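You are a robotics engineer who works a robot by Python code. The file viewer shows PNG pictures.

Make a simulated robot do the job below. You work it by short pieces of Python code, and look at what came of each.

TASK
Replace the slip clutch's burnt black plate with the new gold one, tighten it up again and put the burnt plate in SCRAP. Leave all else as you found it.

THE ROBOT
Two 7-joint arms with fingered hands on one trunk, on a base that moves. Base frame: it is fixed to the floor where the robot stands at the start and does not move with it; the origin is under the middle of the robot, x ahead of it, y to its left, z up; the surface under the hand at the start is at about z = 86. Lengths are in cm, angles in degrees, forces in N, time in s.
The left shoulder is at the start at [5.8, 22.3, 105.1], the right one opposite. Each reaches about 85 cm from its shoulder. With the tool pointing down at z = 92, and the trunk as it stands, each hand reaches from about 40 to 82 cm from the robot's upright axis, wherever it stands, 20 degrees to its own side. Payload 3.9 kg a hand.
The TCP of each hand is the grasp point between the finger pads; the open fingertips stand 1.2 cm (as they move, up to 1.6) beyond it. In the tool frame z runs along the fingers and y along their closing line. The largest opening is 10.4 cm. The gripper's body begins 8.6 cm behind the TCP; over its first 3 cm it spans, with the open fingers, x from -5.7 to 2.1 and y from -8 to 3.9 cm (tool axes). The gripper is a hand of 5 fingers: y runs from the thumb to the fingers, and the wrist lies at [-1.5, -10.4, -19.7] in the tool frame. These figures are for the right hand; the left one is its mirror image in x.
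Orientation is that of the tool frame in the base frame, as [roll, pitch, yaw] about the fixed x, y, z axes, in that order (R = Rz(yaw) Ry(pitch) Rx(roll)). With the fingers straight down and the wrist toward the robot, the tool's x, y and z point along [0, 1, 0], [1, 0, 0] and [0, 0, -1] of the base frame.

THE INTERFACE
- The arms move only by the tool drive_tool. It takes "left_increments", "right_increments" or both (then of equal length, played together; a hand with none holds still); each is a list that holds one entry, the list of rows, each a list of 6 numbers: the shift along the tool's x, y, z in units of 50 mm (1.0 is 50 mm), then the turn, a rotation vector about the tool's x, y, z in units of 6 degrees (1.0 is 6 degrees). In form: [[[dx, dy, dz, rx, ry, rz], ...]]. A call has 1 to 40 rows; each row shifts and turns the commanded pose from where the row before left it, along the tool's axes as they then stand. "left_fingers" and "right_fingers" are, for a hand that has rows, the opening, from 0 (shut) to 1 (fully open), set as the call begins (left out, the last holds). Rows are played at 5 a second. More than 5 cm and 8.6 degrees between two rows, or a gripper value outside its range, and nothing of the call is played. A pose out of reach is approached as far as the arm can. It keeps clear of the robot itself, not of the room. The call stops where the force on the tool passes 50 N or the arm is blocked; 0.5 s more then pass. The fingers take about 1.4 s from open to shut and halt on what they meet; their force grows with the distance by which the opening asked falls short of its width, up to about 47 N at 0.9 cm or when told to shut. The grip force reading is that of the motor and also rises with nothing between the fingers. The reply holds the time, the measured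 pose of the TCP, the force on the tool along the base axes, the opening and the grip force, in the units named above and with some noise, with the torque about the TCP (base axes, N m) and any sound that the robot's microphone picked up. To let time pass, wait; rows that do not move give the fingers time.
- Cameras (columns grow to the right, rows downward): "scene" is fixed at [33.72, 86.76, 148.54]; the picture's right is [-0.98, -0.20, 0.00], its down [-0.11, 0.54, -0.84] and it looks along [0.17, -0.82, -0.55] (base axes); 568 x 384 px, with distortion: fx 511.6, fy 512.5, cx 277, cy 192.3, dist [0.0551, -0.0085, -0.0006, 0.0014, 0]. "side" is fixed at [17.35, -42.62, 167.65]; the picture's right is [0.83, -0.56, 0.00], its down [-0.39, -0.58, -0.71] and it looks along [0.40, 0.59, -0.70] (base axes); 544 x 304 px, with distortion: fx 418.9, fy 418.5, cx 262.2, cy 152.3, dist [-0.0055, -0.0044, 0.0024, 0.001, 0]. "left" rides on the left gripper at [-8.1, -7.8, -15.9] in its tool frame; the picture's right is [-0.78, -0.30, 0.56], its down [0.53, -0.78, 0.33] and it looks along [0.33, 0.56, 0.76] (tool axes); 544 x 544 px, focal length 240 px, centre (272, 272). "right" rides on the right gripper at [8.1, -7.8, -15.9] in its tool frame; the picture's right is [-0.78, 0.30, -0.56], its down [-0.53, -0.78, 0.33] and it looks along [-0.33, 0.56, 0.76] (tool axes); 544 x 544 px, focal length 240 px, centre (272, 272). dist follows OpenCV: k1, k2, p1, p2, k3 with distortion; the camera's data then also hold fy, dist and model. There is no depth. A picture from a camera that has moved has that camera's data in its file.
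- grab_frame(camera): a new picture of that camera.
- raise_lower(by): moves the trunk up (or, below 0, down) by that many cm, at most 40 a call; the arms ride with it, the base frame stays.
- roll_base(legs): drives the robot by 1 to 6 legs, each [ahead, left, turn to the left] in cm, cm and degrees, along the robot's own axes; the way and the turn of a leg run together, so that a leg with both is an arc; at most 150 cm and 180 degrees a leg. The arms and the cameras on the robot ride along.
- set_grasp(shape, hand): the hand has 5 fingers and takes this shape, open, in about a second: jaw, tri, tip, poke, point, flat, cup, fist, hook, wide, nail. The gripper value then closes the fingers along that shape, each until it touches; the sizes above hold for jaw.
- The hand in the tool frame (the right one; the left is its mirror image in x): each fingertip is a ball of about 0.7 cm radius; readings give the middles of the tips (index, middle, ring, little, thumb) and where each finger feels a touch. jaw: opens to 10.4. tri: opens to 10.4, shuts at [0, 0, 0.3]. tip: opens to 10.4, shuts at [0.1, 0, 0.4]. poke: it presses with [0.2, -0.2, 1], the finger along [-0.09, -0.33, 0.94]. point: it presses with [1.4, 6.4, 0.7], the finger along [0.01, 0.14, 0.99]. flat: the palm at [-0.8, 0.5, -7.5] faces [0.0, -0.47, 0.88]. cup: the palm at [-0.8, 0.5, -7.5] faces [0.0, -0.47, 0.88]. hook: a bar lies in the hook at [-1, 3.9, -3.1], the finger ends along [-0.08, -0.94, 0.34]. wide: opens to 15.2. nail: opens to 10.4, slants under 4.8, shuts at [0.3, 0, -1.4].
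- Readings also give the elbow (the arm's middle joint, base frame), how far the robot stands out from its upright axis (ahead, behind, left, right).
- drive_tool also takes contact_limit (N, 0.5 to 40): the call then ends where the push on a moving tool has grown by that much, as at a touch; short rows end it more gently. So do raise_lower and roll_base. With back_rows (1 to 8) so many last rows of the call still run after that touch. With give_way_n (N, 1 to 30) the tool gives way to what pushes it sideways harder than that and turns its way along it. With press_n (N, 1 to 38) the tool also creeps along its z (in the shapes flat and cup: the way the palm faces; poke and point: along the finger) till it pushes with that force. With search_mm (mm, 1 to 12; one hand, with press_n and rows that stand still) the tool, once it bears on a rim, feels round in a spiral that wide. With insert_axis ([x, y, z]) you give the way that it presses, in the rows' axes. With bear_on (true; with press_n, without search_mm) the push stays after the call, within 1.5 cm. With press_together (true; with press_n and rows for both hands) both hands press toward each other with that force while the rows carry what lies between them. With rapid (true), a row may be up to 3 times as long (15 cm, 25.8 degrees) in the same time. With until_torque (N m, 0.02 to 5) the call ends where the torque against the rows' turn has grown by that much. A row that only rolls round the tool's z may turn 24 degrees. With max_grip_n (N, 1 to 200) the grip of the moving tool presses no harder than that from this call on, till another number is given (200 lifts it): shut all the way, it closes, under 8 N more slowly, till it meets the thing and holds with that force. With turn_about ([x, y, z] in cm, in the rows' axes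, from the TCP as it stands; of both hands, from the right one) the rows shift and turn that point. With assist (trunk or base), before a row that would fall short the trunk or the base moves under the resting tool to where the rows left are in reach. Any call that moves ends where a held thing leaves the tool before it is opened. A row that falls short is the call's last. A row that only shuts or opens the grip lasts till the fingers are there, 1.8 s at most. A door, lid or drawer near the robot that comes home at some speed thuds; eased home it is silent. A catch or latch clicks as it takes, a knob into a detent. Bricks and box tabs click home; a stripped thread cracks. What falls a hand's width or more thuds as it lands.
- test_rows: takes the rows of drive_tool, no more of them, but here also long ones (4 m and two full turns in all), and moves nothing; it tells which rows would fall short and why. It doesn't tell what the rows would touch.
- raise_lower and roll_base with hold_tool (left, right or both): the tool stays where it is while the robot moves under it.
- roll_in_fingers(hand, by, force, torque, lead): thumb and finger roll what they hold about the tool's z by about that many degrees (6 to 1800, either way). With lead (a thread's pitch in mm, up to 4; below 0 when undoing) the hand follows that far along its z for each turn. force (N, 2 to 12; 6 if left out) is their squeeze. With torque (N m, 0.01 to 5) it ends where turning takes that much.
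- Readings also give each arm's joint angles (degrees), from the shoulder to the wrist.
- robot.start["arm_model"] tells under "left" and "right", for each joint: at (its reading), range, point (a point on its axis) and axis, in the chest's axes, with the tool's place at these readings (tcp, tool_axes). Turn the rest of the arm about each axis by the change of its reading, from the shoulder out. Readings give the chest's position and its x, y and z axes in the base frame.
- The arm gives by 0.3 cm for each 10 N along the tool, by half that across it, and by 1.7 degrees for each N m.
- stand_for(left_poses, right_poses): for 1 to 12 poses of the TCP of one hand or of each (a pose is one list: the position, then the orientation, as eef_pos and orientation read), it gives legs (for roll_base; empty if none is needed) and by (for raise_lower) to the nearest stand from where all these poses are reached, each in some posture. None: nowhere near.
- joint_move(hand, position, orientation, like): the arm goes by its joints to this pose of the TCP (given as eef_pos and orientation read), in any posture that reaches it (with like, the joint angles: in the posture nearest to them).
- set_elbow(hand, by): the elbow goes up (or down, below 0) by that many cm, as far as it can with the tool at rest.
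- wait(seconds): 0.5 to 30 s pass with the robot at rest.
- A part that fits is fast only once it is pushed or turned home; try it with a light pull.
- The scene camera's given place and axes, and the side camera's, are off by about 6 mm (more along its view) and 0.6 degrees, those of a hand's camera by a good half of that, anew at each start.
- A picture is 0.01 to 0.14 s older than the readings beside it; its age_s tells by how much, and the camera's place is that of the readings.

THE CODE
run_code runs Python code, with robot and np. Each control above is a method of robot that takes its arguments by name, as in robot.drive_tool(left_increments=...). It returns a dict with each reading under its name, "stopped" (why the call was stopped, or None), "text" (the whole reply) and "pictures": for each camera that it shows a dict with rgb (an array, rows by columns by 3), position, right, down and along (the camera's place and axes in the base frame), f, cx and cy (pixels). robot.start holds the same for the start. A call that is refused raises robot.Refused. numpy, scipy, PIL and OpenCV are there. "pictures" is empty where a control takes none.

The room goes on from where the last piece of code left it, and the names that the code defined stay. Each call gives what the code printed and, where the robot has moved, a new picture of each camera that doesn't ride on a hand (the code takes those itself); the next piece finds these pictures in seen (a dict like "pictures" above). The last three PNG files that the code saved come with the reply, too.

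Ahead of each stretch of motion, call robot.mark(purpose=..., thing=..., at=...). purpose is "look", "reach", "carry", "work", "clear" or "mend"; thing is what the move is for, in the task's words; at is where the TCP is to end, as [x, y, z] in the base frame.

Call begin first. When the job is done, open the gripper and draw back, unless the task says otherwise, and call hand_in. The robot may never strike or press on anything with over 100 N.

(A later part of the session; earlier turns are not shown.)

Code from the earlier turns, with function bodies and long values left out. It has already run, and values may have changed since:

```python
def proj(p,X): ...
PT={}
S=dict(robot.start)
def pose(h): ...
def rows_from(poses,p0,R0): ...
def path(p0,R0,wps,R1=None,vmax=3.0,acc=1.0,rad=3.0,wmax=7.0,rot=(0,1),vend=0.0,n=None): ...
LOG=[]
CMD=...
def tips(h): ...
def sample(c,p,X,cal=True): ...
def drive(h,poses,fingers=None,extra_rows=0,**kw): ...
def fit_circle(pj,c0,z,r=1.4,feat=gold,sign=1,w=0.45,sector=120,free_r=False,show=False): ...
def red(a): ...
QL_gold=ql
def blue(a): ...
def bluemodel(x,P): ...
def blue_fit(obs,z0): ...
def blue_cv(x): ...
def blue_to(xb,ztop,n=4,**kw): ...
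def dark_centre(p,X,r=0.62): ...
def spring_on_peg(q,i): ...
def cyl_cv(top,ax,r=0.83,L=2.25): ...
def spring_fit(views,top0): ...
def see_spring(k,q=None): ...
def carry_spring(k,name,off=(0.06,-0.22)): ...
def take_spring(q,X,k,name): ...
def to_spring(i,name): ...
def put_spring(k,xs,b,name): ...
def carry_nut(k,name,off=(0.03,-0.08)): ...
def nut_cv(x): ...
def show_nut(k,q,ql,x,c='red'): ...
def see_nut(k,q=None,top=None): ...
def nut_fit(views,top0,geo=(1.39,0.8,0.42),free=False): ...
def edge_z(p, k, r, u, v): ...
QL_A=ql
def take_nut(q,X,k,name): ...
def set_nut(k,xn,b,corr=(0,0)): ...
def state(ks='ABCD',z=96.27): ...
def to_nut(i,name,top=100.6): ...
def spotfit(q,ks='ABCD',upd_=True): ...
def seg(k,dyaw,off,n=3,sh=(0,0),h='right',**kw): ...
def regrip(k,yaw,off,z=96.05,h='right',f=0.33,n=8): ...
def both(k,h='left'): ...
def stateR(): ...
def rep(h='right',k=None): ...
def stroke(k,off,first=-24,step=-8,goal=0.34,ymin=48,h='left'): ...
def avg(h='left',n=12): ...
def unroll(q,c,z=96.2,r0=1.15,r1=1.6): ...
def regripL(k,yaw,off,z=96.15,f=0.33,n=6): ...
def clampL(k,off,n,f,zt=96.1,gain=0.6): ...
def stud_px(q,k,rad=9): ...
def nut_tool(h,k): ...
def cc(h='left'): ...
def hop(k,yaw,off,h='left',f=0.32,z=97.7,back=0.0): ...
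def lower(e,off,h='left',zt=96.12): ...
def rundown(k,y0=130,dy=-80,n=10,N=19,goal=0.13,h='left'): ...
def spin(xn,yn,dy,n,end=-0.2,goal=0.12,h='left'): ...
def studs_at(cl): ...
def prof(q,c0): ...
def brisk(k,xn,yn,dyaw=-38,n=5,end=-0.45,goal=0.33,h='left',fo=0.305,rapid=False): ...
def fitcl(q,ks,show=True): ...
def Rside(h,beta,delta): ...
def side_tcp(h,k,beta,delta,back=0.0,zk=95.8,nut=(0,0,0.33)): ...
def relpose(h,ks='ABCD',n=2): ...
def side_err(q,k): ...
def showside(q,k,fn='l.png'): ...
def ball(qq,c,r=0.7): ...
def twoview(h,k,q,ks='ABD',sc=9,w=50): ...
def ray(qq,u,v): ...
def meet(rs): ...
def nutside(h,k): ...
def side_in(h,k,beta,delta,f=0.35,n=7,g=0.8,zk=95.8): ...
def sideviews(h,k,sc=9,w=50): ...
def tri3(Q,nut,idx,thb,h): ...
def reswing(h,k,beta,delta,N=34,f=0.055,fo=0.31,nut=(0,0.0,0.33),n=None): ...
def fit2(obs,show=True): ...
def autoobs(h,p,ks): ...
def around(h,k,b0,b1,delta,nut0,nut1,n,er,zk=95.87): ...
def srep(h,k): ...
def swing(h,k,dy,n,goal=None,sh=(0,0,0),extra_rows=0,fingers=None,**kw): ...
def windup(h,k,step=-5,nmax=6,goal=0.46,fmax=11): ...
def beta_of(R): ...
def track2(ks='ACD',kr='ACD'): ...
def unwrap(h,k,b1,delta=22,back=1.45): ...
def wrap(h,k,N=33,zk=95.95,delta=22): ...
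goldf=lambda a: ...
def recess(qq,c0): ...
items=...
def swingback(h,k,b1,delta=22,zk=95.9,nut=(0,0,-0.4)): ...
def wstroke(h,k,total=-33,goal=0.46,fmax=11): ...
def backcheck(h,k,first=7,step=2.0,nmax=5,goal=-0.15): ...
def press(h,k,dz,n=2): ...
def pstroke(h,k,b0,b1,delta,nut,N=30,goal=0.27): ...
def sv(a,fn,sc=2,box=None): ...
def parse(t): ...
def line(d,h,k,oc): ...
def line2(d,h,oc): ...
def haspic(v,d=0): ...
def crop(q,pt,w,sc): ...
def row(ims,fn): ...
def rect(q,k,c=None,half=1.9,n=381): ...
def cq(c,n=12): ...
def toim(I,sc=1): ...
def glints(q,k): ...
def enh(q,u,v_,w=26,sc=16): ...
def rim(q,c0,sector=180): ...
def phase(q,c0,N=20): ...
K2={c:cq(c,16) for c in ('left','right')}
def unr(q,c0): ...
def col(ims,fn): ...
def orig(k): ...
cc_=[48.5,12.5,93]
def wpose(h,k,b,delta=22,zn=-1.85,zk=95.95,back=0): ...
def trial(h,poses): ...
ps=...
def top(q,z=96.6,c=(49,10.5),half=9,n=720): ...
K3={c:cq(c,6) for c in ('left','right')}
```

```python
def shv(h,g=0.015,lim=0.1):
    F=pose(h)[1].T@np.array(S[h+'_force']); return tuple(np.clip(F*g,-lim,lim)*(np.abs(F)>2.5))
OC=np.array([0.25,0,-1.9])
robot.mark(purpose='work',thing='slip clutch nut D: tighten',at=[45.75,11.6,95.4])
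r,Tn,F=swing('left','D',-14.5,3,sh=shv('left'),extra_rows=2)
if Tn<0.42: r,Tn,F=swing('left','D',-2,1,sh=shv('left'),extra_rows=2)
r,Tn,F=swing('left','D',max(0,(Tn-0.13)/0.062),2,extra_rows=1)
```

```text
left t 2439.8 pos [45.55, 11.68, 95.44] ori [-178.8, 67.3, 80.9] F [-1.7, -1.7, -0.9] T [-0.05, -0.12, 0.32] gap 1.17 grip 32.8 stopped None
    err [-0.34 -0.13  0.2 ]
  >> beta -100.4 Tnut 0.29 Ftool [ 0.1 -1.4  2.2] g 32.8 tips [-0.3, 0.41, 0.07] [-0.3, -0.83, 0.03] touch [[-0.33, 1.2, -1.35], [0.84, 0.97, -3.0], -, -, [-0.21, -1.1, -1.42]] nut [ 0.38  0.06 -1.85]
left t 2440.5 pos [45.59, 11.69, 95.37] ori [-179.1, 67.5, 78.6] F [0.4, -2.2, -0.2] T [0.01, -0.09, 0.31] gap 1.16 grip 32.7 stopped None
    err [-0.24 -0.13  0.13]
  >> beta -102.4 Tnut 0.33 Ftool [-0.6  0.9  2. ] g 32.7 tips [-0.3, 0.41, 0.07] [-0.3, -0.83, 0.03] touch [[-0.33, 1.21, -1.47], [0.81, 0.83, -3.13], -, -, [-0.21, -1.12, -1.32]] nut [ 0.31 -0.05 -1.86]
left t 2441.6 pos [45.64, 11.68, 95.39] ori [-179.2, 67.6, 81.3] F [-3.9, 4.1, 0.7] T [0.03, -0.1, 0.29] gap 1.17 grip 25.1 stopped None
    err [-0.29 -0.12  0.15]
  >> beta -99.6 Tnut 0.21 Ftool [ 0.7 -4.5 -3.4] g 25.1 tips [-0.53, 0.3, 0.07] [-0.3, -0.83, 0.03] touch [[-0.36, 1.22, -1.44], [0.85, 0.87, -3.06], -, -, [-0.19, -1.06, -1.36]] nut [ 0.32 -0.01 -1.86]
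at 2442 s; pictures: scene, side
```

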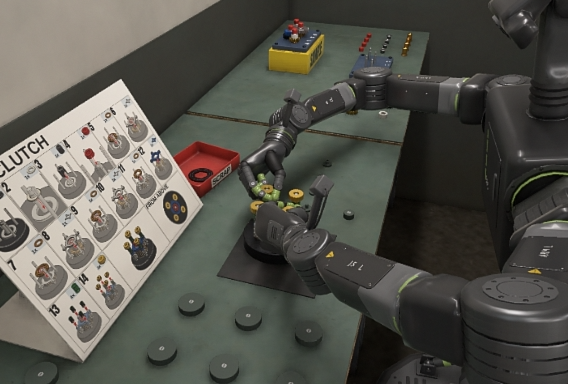

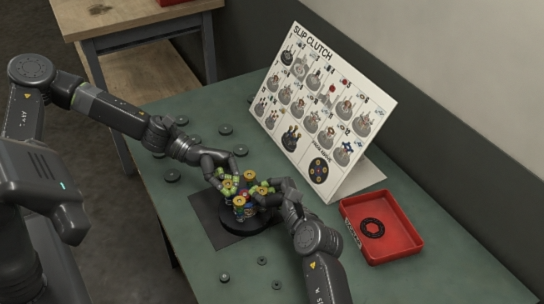

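```python
r=drive('left',[],0.0,extra_rows=2,max_grip_n=45); Tn,F=srep('left','D')
for i in range(3):
    r,Tn,F=swing('left','D',-3.5 if Tn<0.3 else -2,1,sh=shv('left'),extra_rows=2)
    if Tn>0.46 or np.linalg.norm(F)>10: break
```

```text
left t 2442.4 pos [45.65, 11.59, 95.71] ori [179.7, 68.1, 80.4] F [-2.3, -1.2, 4.0] T [-0.26, -0.23, 0.38] gap 1.01 grip 45.5 stopped None
    err [-0.28 -0.21  0.47]
  >> beta -99.3 Tnut 0.34 Ftool [-4.3 -2.1 -0. ] g 45.5 tips [-0.58, 0.05, -0.14] [-0.14, -0.78, -0.05] touch [[-0.36, 0.59, -0.83], [0.81, 0.88, -2.99], -, -, [-0.1, -1.05, -1.39]] nut [ 0.63 -0.03 -1.82]
left t 2443.2 pos [45.66, 11.57, 95.67] ori [179.7, 68.0, 78.6] F [-3.4, 2.1, 3.3] T [-0.29, -0.28, 0.38] gap 1.03 grip 45.3 stopped None
    err [-0.2  -0.22  0.37]
  >> beta -101.1 Tnut 0.31 Ftool [-2.5 -3.7 -2.5] g 45.3 tips [-0.45, -0.06, -0.07] [-0.18, -0.87, 0.13] touch [[-0.26, 1.11, -1.28], [0.82, 0.83, -3.13], -, -, [-0.1, -1.15, -1.4]] nut [ 0.61 -0.1  -1.85]
left t 2443.8 pos [45.55, 11.71, 95.59] ori [-179.8, 67.8, 77.2] F [1.4, -0.6, 2.1] T [-0.34, -0.21, 0.29] gap 1.03 grip 45.1 stopped None
    err [-0.19 -0.13  0.24]
  >> beta -103.0 Tnut 0.32 Ftool [-2.   1.5 -0.5] g 45.1 tips [-0.42, 0.09, -0.06] [-0.18, -0.87, 0.13] touch [[-0.33, 1.24, -1.27], [0.85, 0.87, -3.11], -, -, [-0.17, -1.03, -1.44]] nut [ 0.5  -0.02 -1.77]
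left t 2444.5 pos [45.55, 11.59, 95.64] ori [-179.2, 68.0, 75.7] F [3.6, -0.9, 2.5] T [-0.17, -0.24, 0.22] gap 1.03 grip 45.1 stopped None
    err [-0.13 -0.26  0.29]
  >> beta -105.2 Tnut 0.29 Ftool [-2.3  3.7 -1. ] g 45.1 tips [-0.42, 0.09, -0.06] [-0.22, -0.91, 0.13] touch [[-0.19, 1.28, -1.47], [0.82, 0.78, -3.1], -, -, [-0.15, -1.1, -1.29]] nut [ 0.58 -0.12 -1.86]
at 2445 s; pictures: scene, side
```

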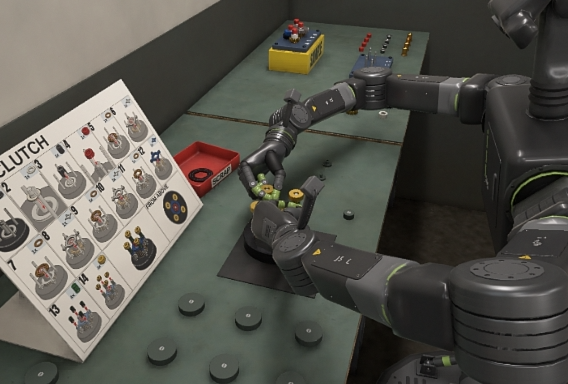

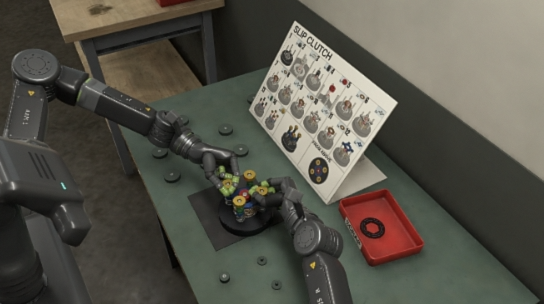

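```python
print(S['right_force'],S['right_torque'],S['right_eef_pos'],S['right_orientation'])
K4={c:cq(c,10) for c in ('left','right')}
for Kx in (K2,K3,K4):
    for c in ('left','right'):
        P_=[fit_circle(Kx[c],PT[k],96.22,sector=100,feat=goldf)[:2] for k in 'AC']; d=P_[0]-P_[1]
        print(c,np.round(P_[0],2),np.round(P_[1],2),round(np.degrees(np.arctan2(d[1],d[0])),1),end=' | ')
    print()
u,v_=proj(K2['left'],PT['D'])[0]; u=int(u); v_=int(v_)
row([enh(Kx['left'],u,v_,24,12) for Kx in (K2,K3,K4)],'a.png')
u,v_=proj(K2['right'],PT['D'])[0]; u=int(u); v_=int(v_)
row([enh(Kx['right'],u,v_,36,8) for Kx in (K2,K3,K4)],'b.png')
```

```text
[0.5, 0.5, 11.1] [-0.29, -0.24, 0.25] [50.38, 9.28, 95.1] [179.3, -67.6, 120.5]
left [51.5  12.89] [45.57  7.42] 42.7 | right [51.56 13.51] [45.64  8.21] 41.8 | 
left [51.47 13.02] [45.55  7.64] 42.2 | right [51.56 13.53] [45.53  8.33] 40.7 | 
left [51.5  12.66] [45.46  7.13] 42.5 | right [51.57 13.49] [45.58  8.3 ] 40.9 |
at 2445 s; pictures: a.png, b.png
```

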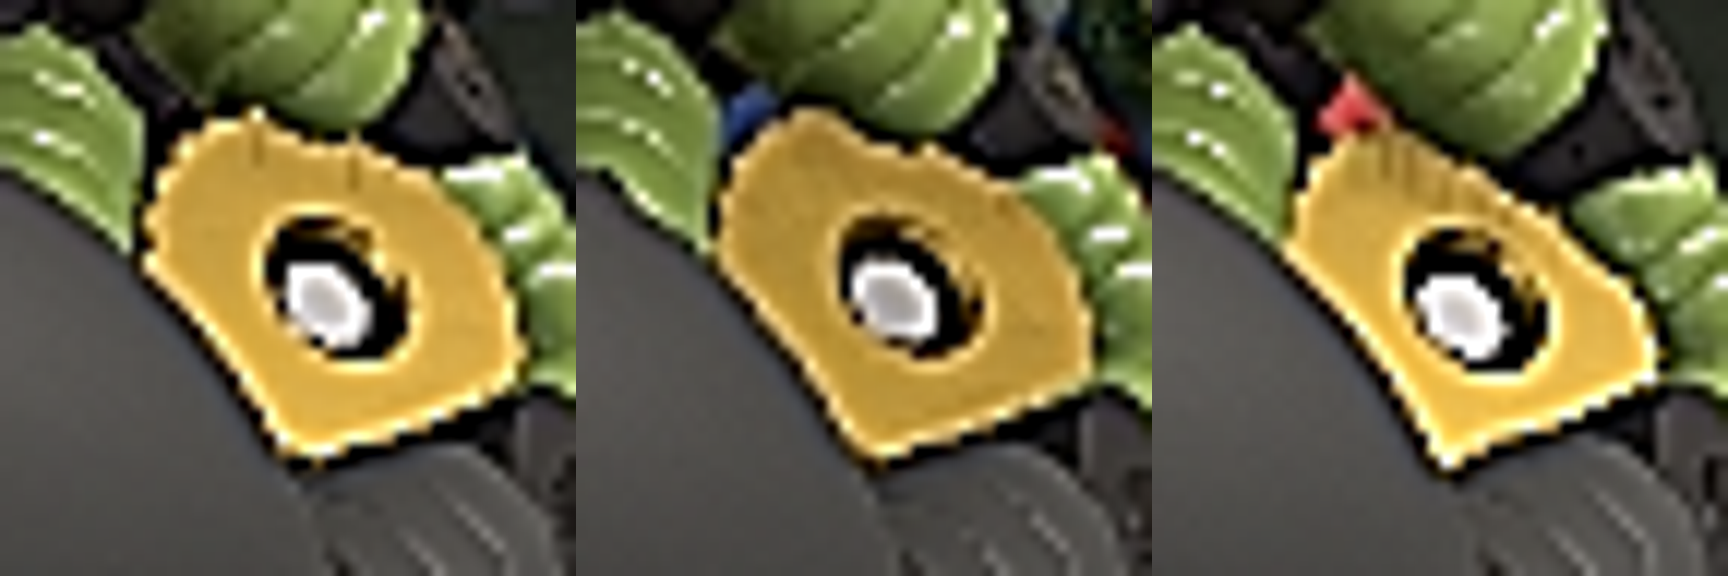

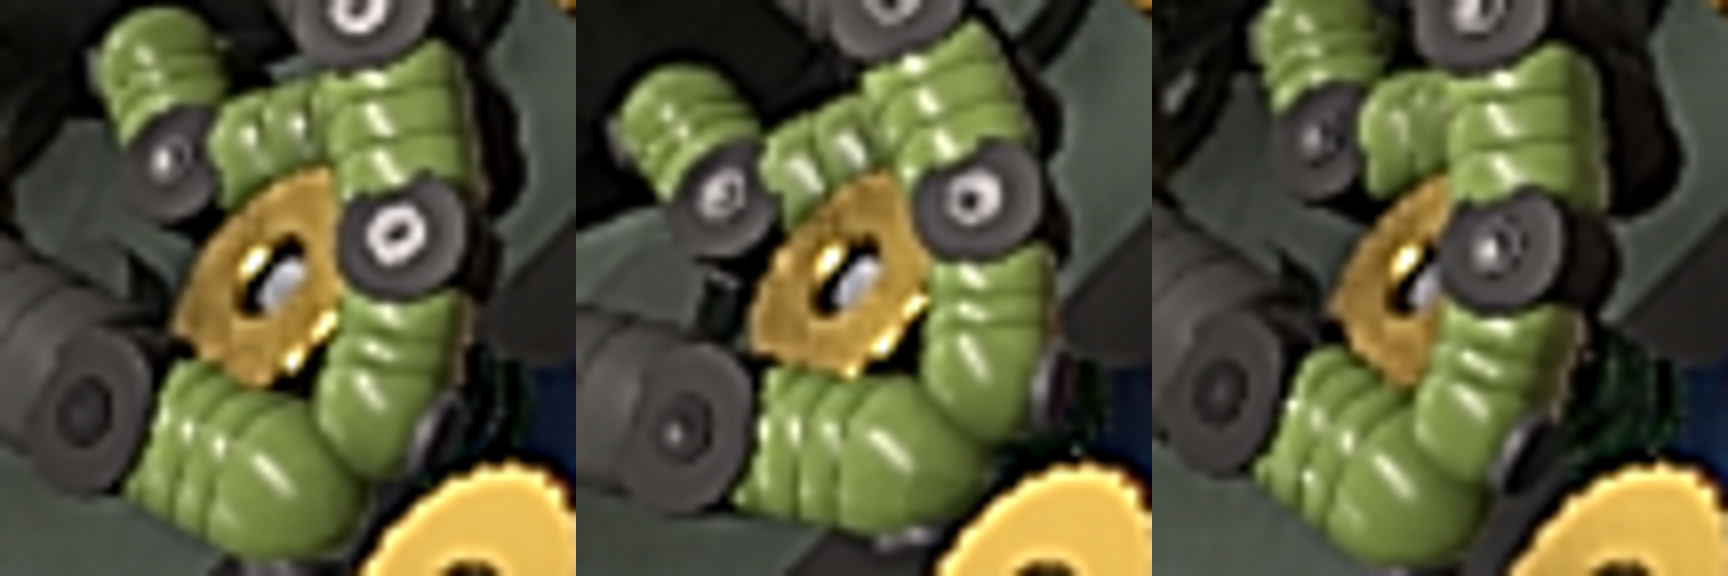

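```python
robot.mark(purpose='mend',thing='slip clutch nut D: grip lower',at=[46.3,11.8,95.2])
r,Tn,F=swing('left','D',3.5,1,extra_rows=1)
p0,R0=CMD['left']; CMD['left']=(p0,R0)
unwrap('left','D',-76)
print(np.round(nutside('left','D'),2))
track2('ACD','ACD'); print(np.round(nutside('left','D'),2))
Q=sideviews('left','D')
```

```text
left t 2445.2 pos [45.54, 11.69, 95.64] ori [-179.9, 67.9, 78.1] F [3.7, -1.4, 3.9] T [-0.17, -0.26, 0.11] gap 1.03 grip 45.2 stopped None
    err [-0.25 -0.14  0.29]
  >> beta -102.0 Tnut 0.18 Ftool [-3.8  3.9 -0.9] g 45.2 tips [-0.42, 0.09, -0.06] [-0.19, -0.78, 0.05] touch [[-0.25, 1.22, -1.36], [0.78, 0.82, -3.11], -, -, [-0.2, -1.21, -1.33]] nut [ 0.55  0.01 -1.77]
left t 2447.0 pos [46.15, 12.92, 95.97] ori [-179.2, 67.5, 104.0] F [0.9, 0.6, -0.7] T [0.0, 0.02, 0.0] gap 3.38 grip 0.0 stopped None
    err [-0.13 -0.23  0.07]
    tips [0.02, 2.37, 0.33] [0.02, -2.37, 0.27] touch [] []
[ 0.39 -0.08 -0.5 ]
clutch [48.55 10.54 41.24] cam [-0.15 -0.04 -0.06  0.03 -0.06 -0.01  0.09  0.05 -0.11 -0.02  0.03 -0.  ] cost 4.2
    moved [ 0.73 -2.92  2.04]
[ 0.41 -0.09 -0.55]
at 2447 s; pictures: scene, side, l.png, r.png
```

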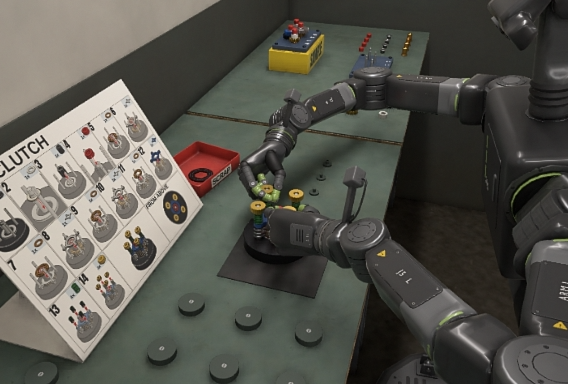

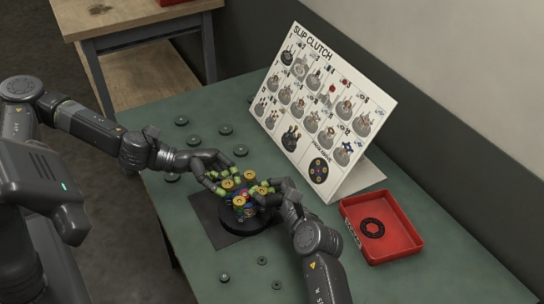

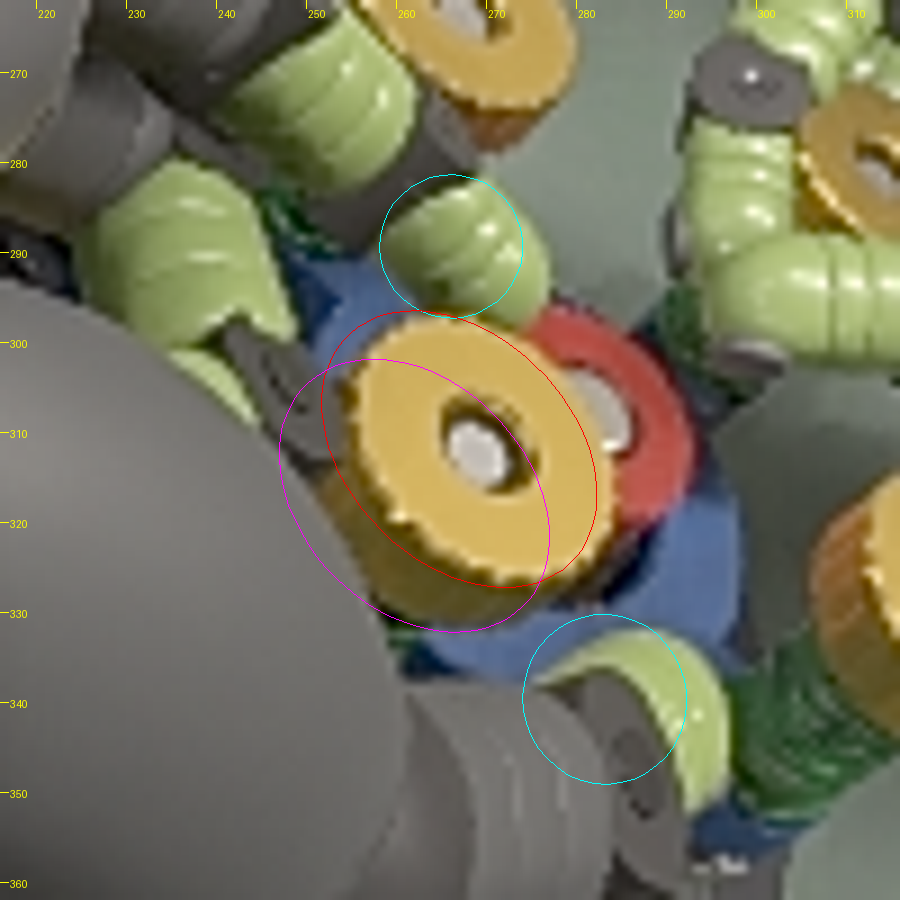

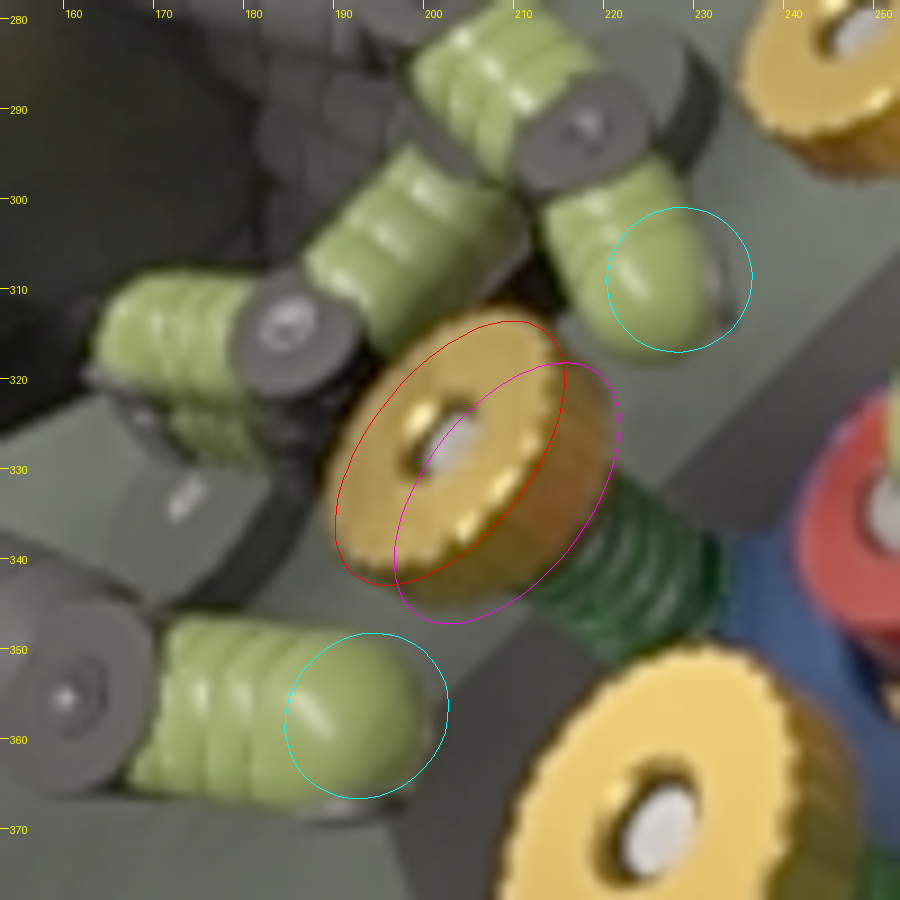

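```python
Tn,F=wrap('left','D',N=40,zk=95.72)
robot.mark(purpose='work',thing='slip clutch nut D: tighten',at=[45.9,11.7,95.15])
best=-1
for i in range(8):
    r,Tn,F=swing('left','D',-5 if Tn<0.13 else (-3.5 if Tn<0.28 else -2),1,sh=shv('left',0.018,0.12),extra_rows=1)
    if r['stopped'] or Tn>0.46 or np.linalg.norm(F)>11 or beta_of(CMD['left'][1])<-101: break
q=cq('right',4); row([crop(q,PT['D'],40,10),crop(cq('left',4),PT['D'],40,10)],'a.png')
```

```text
nut before [ 0.41 -0.09 -0.55]
left t 2448.2 pos [46.35, 11.97, 95.52] ori [-179.2, 67.5, 104.0] F [1.8, 3.3, 0.1] T [-0.05, 0.03, -0.09] gap 1.45 grip 10.5 stopped None
    err [-0.04 -0.11  0.3 ]
left t 2449.1 pos [46.39, 11.69, 95.48] ori [-179.4, 67.4, 103.5] F [4.7, 1.4, -0.1] T [0.09, -0.03, -0.13] gap 1.28 grip 40.2 stopped None
    err [-0.03 -0.25  0.31]
  >> beta -77.1 Tnut -0.04 Ftool [ 0.2  4.9 -0.3] g 40.2 tips [-0.19, 0.48, -0.07] [-0.18, -0.78, 0.13] touch [[-0.25, 1.46, -1.36], [0.67, 0.83, -2.98], -, -, [-0.23, -0.93, -1.18]] nut [ 0.44 -0.05 -1.89]
left t 2449.8 pos [46.24, 11.7, 95.3] ori [-179.8, 67.2, 98.4] F [2.4, 3.5, 0.8] T [0.0, -0.06, -0.05] gap 1.28 grip 40.2 stopped None
    err [-0.11 -0.23  0.13]
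  >> beta -81.8 Tnut 0.00 Ftool [ 0.5  2.9 -3.2] g 40.2 tips [-0.19, 0.48, -0.07] [-0.21, -0.81, 0.07] touch [[-0.19, 1.4, -1.47], [0.69, 0.59, -3.18], -, -, [-0.22, -0.99, -1.07]] nut [ 0.26 -0.06 -1.92]
left t 2450.3 pos [46.06, 11.55, 95.36] ori [-179.6, 67.3, 93.6] F [3.4, 1.9, -1.2] T [-0.01, -0.08, -0.06] gap 1.28 grip 40.2 stopped None
    err [-0.18 -0.41  0.17]
  >> beta -86.8 Tnut 0.00 Ftool [ 1.8  3.5 -1.1] g 40.2 tips [-0.19, 0.48, -0.07] [-0.21, -0.81, 0.07] touch [[-0.29, 1.0, -0.92], [0.74, 0.5, -3.17], -, -, [-0.18, -0.91, -1.12]] nut [ 0.37 -0.04 -2.01]
left t 2451.2 pos [45.97, 11.68, 95.31] ori [-178.9, 67.6, 89.3] F [1.0, -1.9, -1.5] T [-0.14, -0.03, 0.09] gap 1.25 grip 40.2 stopped None
    err [-0.17 -0.28  0.12]
  >> beta -91.9 Tnut 0.11 Ftool [0.7 1.1 2.3] g 40.2 tips [-0.13, 0.47, -0.01] [-0.33, -0.81, 0.0] touch [[-0.2, 0.96, -1.01], [0.68, 0.43, -3.26], -, -, [-0.31, -0.98, -1.3]] nut [ 0.26 -0.12 -1.91]
left t 2452.2 pos [45.71, 11.63, 95.37] ori [-179.0, 67.8, 84.7] F [1.5, -3.9, -1.1] T [-0.07, -0.06, 0.35] gap 1.2 grip 40.2 stopped None
    err [-0.27 -0.34  0.18]
  >> beta -96.4 Tnut 0.39 Ftool [-0.4  1.9  3.8] g 40.2 tips [-0.13, 0.47, -0.01] [-0.45, -0.7, -0.09] touch [[-0.13, 1.29, -1.44], [0.68, 0.53, -3.22], -, -, [-0.35, -1.16, -1.49]] nut [ 0.33 -0.01 -1.94]
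left t 2452.7 pos [45.66, 11.67, 95.28] ori [-178.8, 67.5, 83.0] F [0.8, -3.5, -0.6] T [0.05, -0.08, 0.5] gap 1.25 grip 40.4 stopped None
    err [-0.24 -0.24  0.12]
  >> beta -98.3 Tnut 0.52 Ftool [-0.7  1.3  3.3] g 40.4 tips [-0.32, 0.43, 0.0] [-0.45, -0.7, -0.09] touch [[-0.22, 1.32, -1.44], [0.87, 1.01, -3.0], -, -, [-0.29, -1.13, -1.44]] nut [ 0.24 -0.02 -1.94]
at 2453 s; pictures: scene, side, a.png
```

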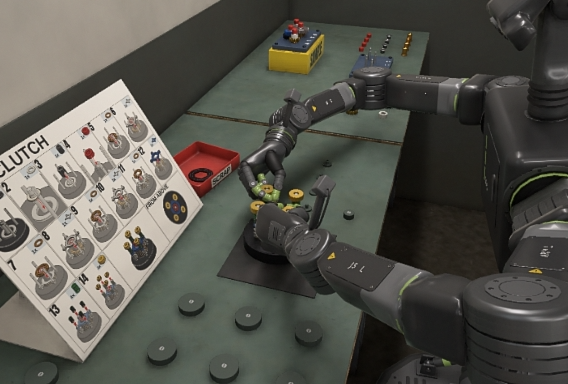

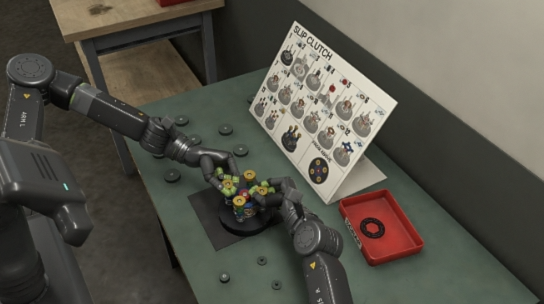

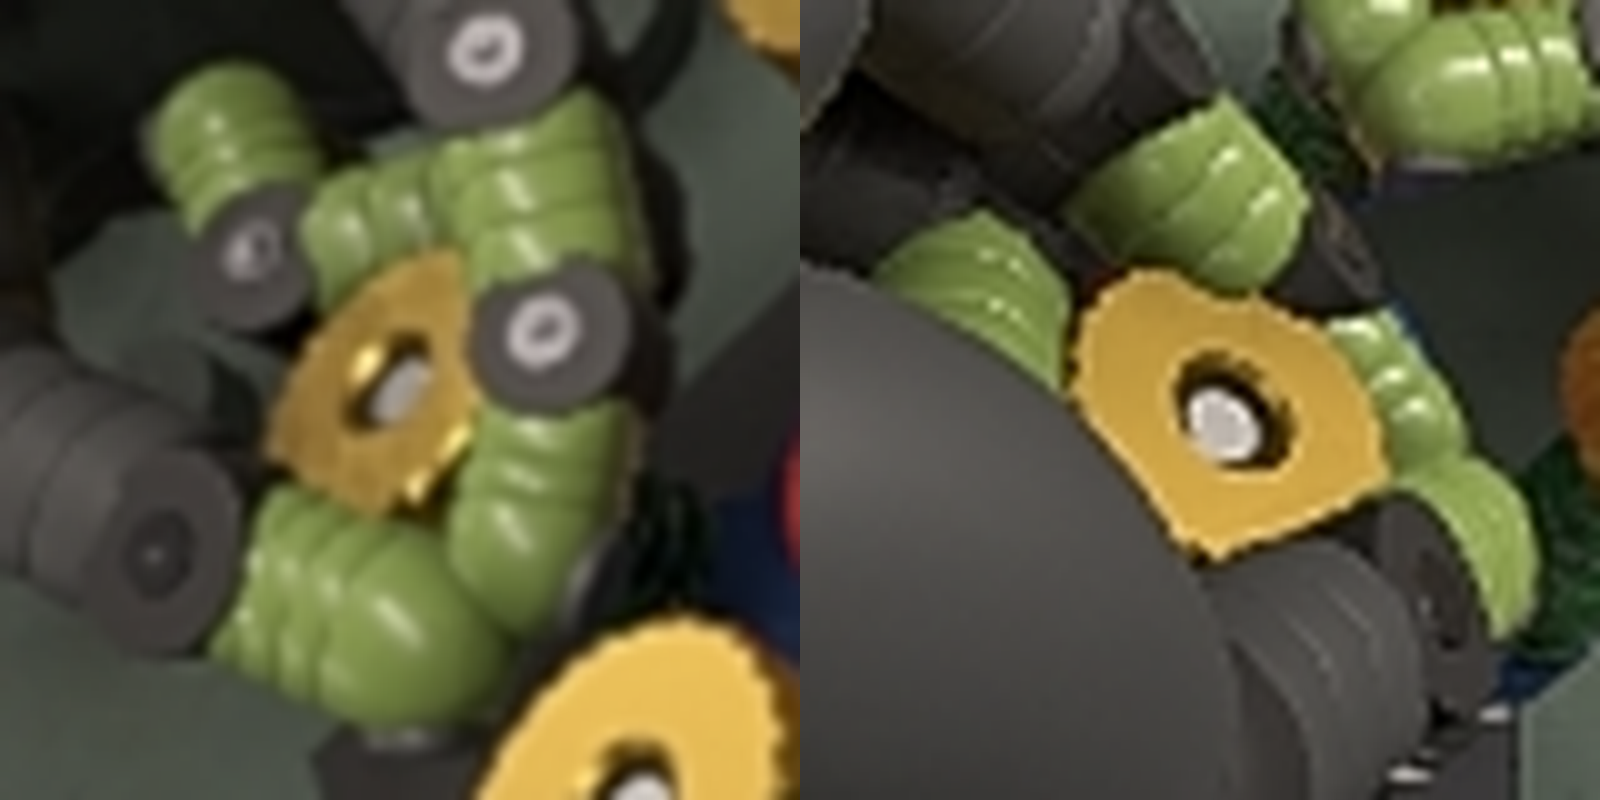

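```python
r,Tn,F=swing('left','D',4.5,2,extra_rows=1)
OC=np.array([-0.25,0,-1.9])
robot.mark(purpose='work',thing='slip clutch nut B: tighten',at=[50.55,9.3,95.2])
r,Tn,F=swing('right','B',-4,2,extra_rows=2)
if Tn<0.46: r,Tn,F=swing('right','B',-1.5,1,extra_rows=2)
r,Tn,F=swing('right','B',max(0,(Tn-0.2)/0.065),2,sh=(0.4,0,-0.17),extra_rows=1)
```

```text
left t 2453.6 pos [45.83, 11.67, 95.25] ori [-179.6, 67.5, 86.1] F [-0.7, -3.2, 0.4] T [0.04, -0.07, 0.09] gap 1.22 grip 39.8 stopped None
    err [-0.22 -0.23  0.09]
  >> beta -94.3 Tnut 0.08 Ftool [-1.6 -0.5  2.8] g 39.8 tips [-0.34, 0.27, -0.05] [-0.32, -0.73, -0.03] touch [[-0.16, 1.38, -1.6], [0.67, 0.36, -3.33], -, -, [-0.22, -1.0, -1.42]] nut [ 0.21 -0.06 -1.94]
right t 2454.5 pos [50.51, 9.27, 95.22] ori [179.7, -67.4, 116.5] F [-0.3, -0.6, 10.1] T [-0.27, -0.21, 0.48] gap 1.22 grip 44.6 stopped None
    err [-0.29  0.05  0.7 ]
  >> beta 116.2 Tnut 0.49 Ftool [ 9.2 -0.5 -4.3] g 44.6 tips [0.25, -0.05, -0.15] [0.32, -0.86, 0.0] touch [[0.35, 1.08, -1.73], [-0.67, 0.21, -3.24], -, -, [0.26, -1.32, -1.45]] nut [-0.18 -0.16 -1.94]
right t 2455.2 pos [50.38, 9.31, 95.1] ori [-179.3, -67.4, 119.7] F [1.4, -0.3, 1.6] T [-0.01, -0.13, 0.07] gap 1.23 grip 44.9 stopped None
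    err [-0.29  0.17  0.14]
  >> beta 120.5 Tnut 0.05 Ftool [ 1.1  1.  -1.5] g 44.9 tips [0.25, -0.05, -0.15] [0.32, -0.86, 0.0] touch [[0.33, 1.14, -1.54], [-0.71, 0.2, -3.4], -, -, [0.29, -1.29, -1.53]] nut [-0.1  -0.21 -2.06]
at 2455 s; pictures: scene, side
```

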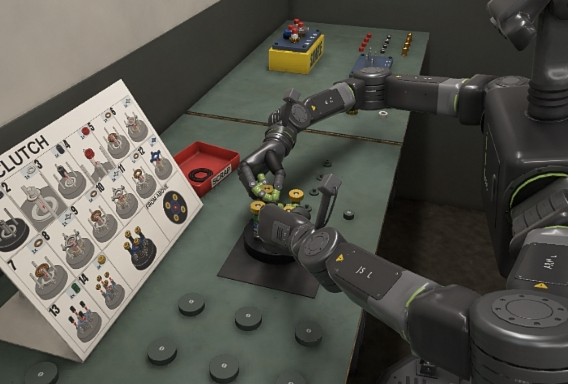

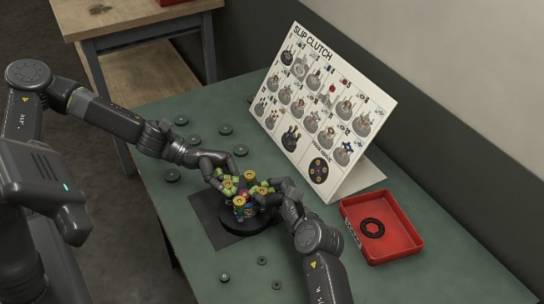

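```python
def leave(h,k,beta,delta=22,zk=95.85,up=1.1):
    """open the wrap, draw back, pass over to nut k and stop just behind it"""
    p0,R0=CMD[h]; z=R0[:,2]; er=pose(h)[0]-p0
    ps=[(p0-z*1.0,R0),(p0-z*1.5,R0),(p0-z*2.1,R0),(p0-z*3.1+[0,0,0.2],R0)]
    t,R1=side_tcp(h,k,beta,delta,zk=zk,nut=(0,0,1.9)); t=t-0.6*er+[0,0,0.3]
    a=p0-z*4.6+[0,0,up]; b=t-R1[:,2]*1.0+[0,0,up-0.3]
    ps+=path(ps[-1][0],R0,[a,b,t],R1,vmax=1.6,acc=1.0,rad=1.5,rot=(0.1,0.9))
    return ps
ps=leave('right','C',82); print(trial('right',ps)); print(np.round([p[0] for p in ps],1))
robot.mark(purpose='reach',thing='slip clutch nut C',at=[float(x) for x in np.round(ps[-1][0],1)])
r=drive('right',ps,0.3,contact_limit=None) if False else drive('right',ps,0.3); tips('right')
print('left F',S['left_force'],S['left_torque'])
track2('ABC','ABC'); print(np.round(nutside('right','C'),2))
Q=sideviews('right','C',7,65)
```

```text
every row is in reach
right fingertips at the last pose, as now bent (base frame): [[45.2, 6.3, 97.2], [44.2, 0.4, 98.4], [43.7, -0.6, 97.1], [43.5, -1.5, 96.2], [44.3, 6.5, 97.2]]
[[51.1  8.3 95.3]
 [51.4  7.9 95.5]
 [51.7  7.5 95.7]
 [52.1  6.7 96.3]
 [52.4  6.2 96.9]
 [52.   5.5 97.7]
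 [50.8  5.4 97.8]
 [49.6  5.3 97.9]
 [48.3  5.3 97.9]
 [47.1  5.2 97.9]
 [45.9  5.3 97.7]
 [45.5  5.8 97.1]
 [45.5  6.1 96.8]]
right t 2459.2 pos [45.34, 6.37, 96.91] ori [-178.9, -67.4, 80.8] F [-0.8, -0.2, -0.1] T [0.05, -0.03, 0.02] gap 3.45 grip 0.0 stopped None
    err [-0.13  0.32  0.13]
    tips [-0.03, 2.29, 0.35] [0.05, -2.4, 0.32] touch [] []
left F [-3.7, -1.7, -0.1] [0.01, -0.06, 0.18]
clutch [48.47 10.32 41.21] cam [-0.11  0.02 -0.03 -0.01 -0.06  0.01  0.3   0.07  0.03 -0.06  0.14 -0.02] cost 12.6
    moved [ 0.66 -3.14  2.01]
[-0.52 -0.06  1.64]
at 2459 s; pictures: scene, side, l.png, r.png
```

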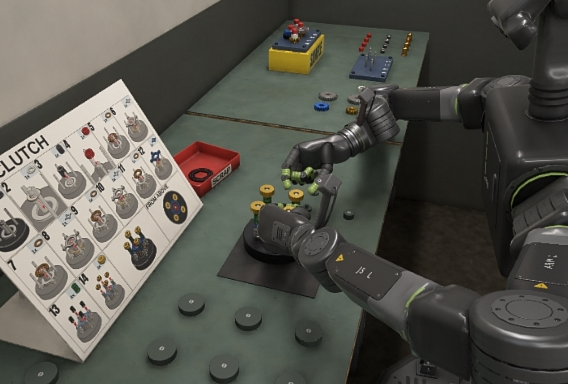

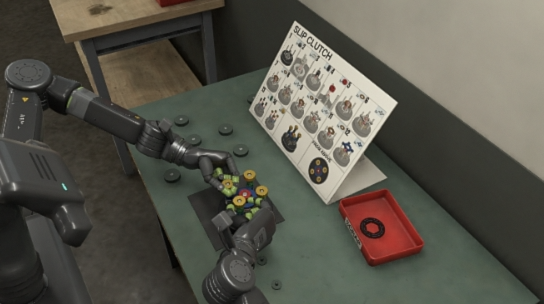

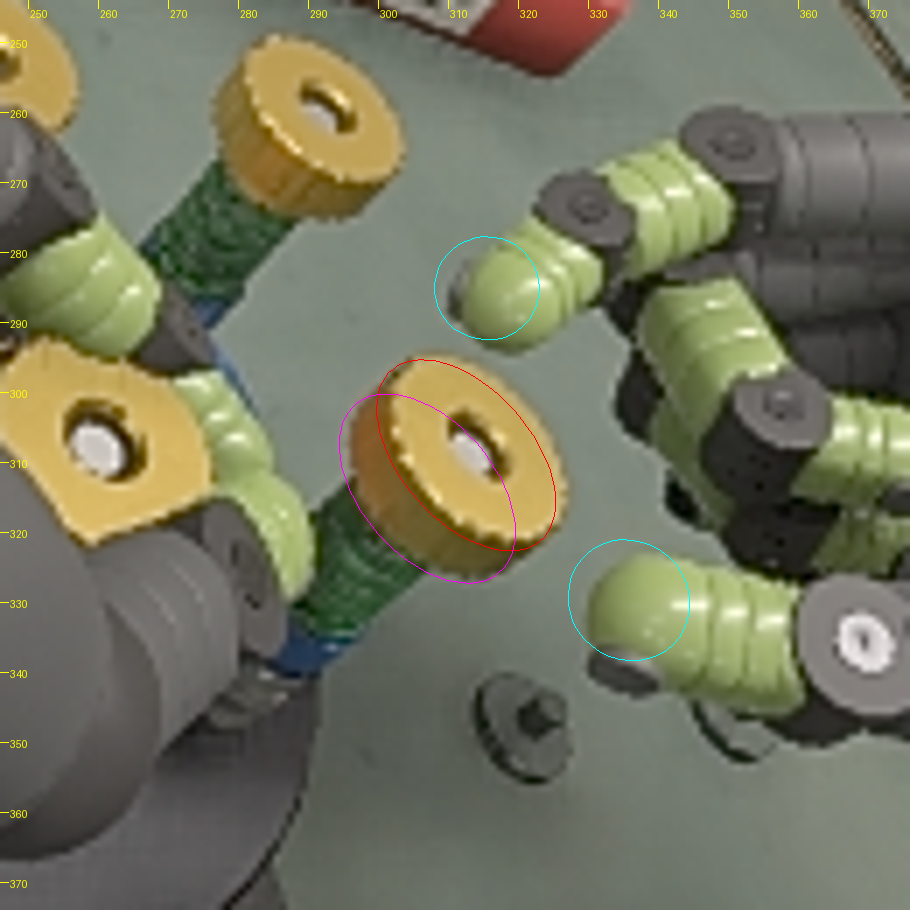

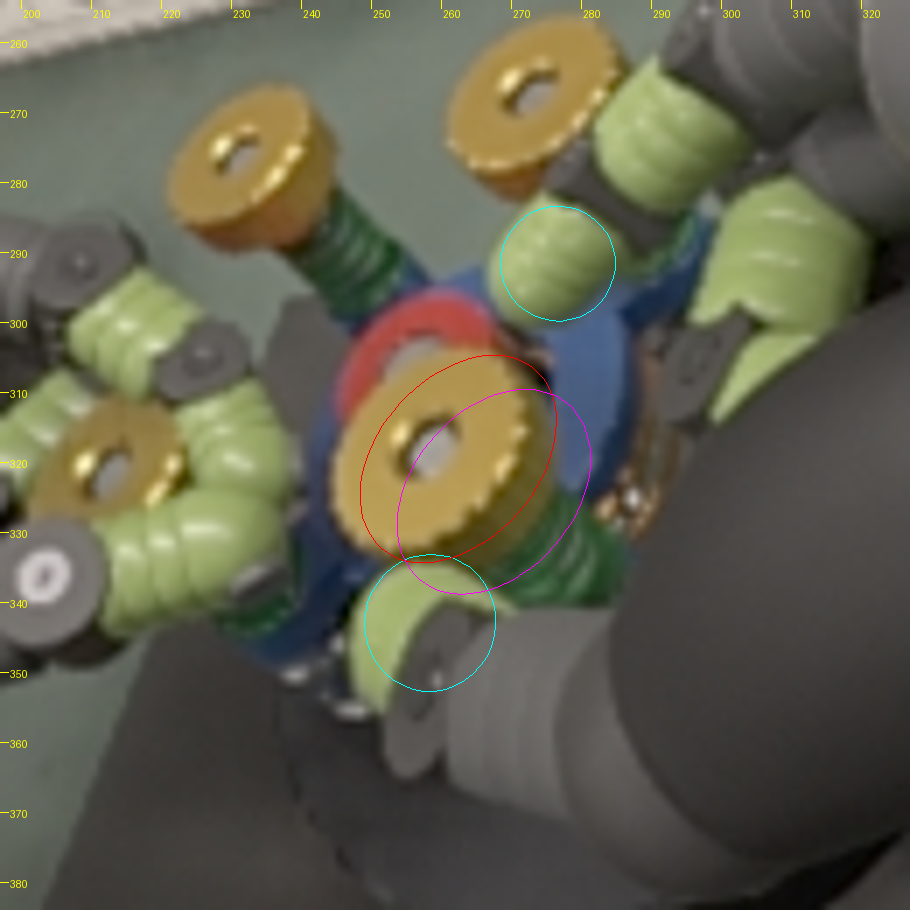

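```python
gD0=glints(cq('right',6),'D'); print([(float(a),b) for a,b in gD0[1]])
ps=leave('left','A',-120,zk=95.7); print(trial('left',ps)); print(np.round([p[0] for p in ps],1))
robot.mark(purpose='reach',thing='slip clutch nut A',at=[float(x) for x in np.round(ps[-1][0],1)])
r=drive('left',ps,0.3); tips('left')
gD1=glints(cq('right',6),'D'); print([(float(a),b) for a,b in gD1[1]])
track2('ABCD','ABCD'); print(np.round(nutside('right','C'),2),np.round(nutside('left','A'),2))
K5={c:cq(c,16) for c in ('left','right')}
Q=sideviews('left','A',7,65)
```

```text
[(-139.1, 197), (-104.9, 203), (-86.2, 203)]
every row is in reach
left fingertips at the last pose, as now bent (base frame): [[52.4, 14.0, 97.2], [55.2, 19.6, 98.4], [55.5, 20.5, 97.1], [55.9, 21.4, 96.2], [51.6, 14.5, 97.2]]
[[46.1 12.8 95.5]
 [46.1 13.3 95.7]
 [46.2 13.8 95.9]
 [46.2 14.8 96.5]
 [46.3 15.4 97.2]
 [47.4 16.  97.9]
 [48.9 15.9 97.9]
 [50.5 15.7 97.9]
 [52.  15.5 97.8]
 [52.6 14.9 97. ]
 [52.5 14.6 96.7]]
left t 2462.6 pos [52.12, 14.3, 97.05] ori [-178.1, 67.7, 61.1] F [0.3, -0.4, -0.1] T [0.01, -0.01, 0.01] gap 3.25 grip 0.0 stopped None
    err [-0.36 -0.33  0.38]
    tips [0.1, 2.26, 0.37] [-0.05, -2.42, 0.35] touch [] []
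[(-135.1, 170), (-119.2, 203), (-115.1, 200), (-96.2, 207), (-80.1, 147)]
clutch [48.35 10.76 38.8 ] cam [-0.05 -0.01 -0.02 -0.01 -0.02  0.02  0.16  0.19  0.06 -0.1   0.15 -0.07] cost 20.3
    moved [ 0.54 -2.7  -0.4 ]
[-0.26 -0.33  2.13] [ 0.69 -0.02  1.6 ]
at 2463 s; pictures: scene, side, l.png, r.png
```

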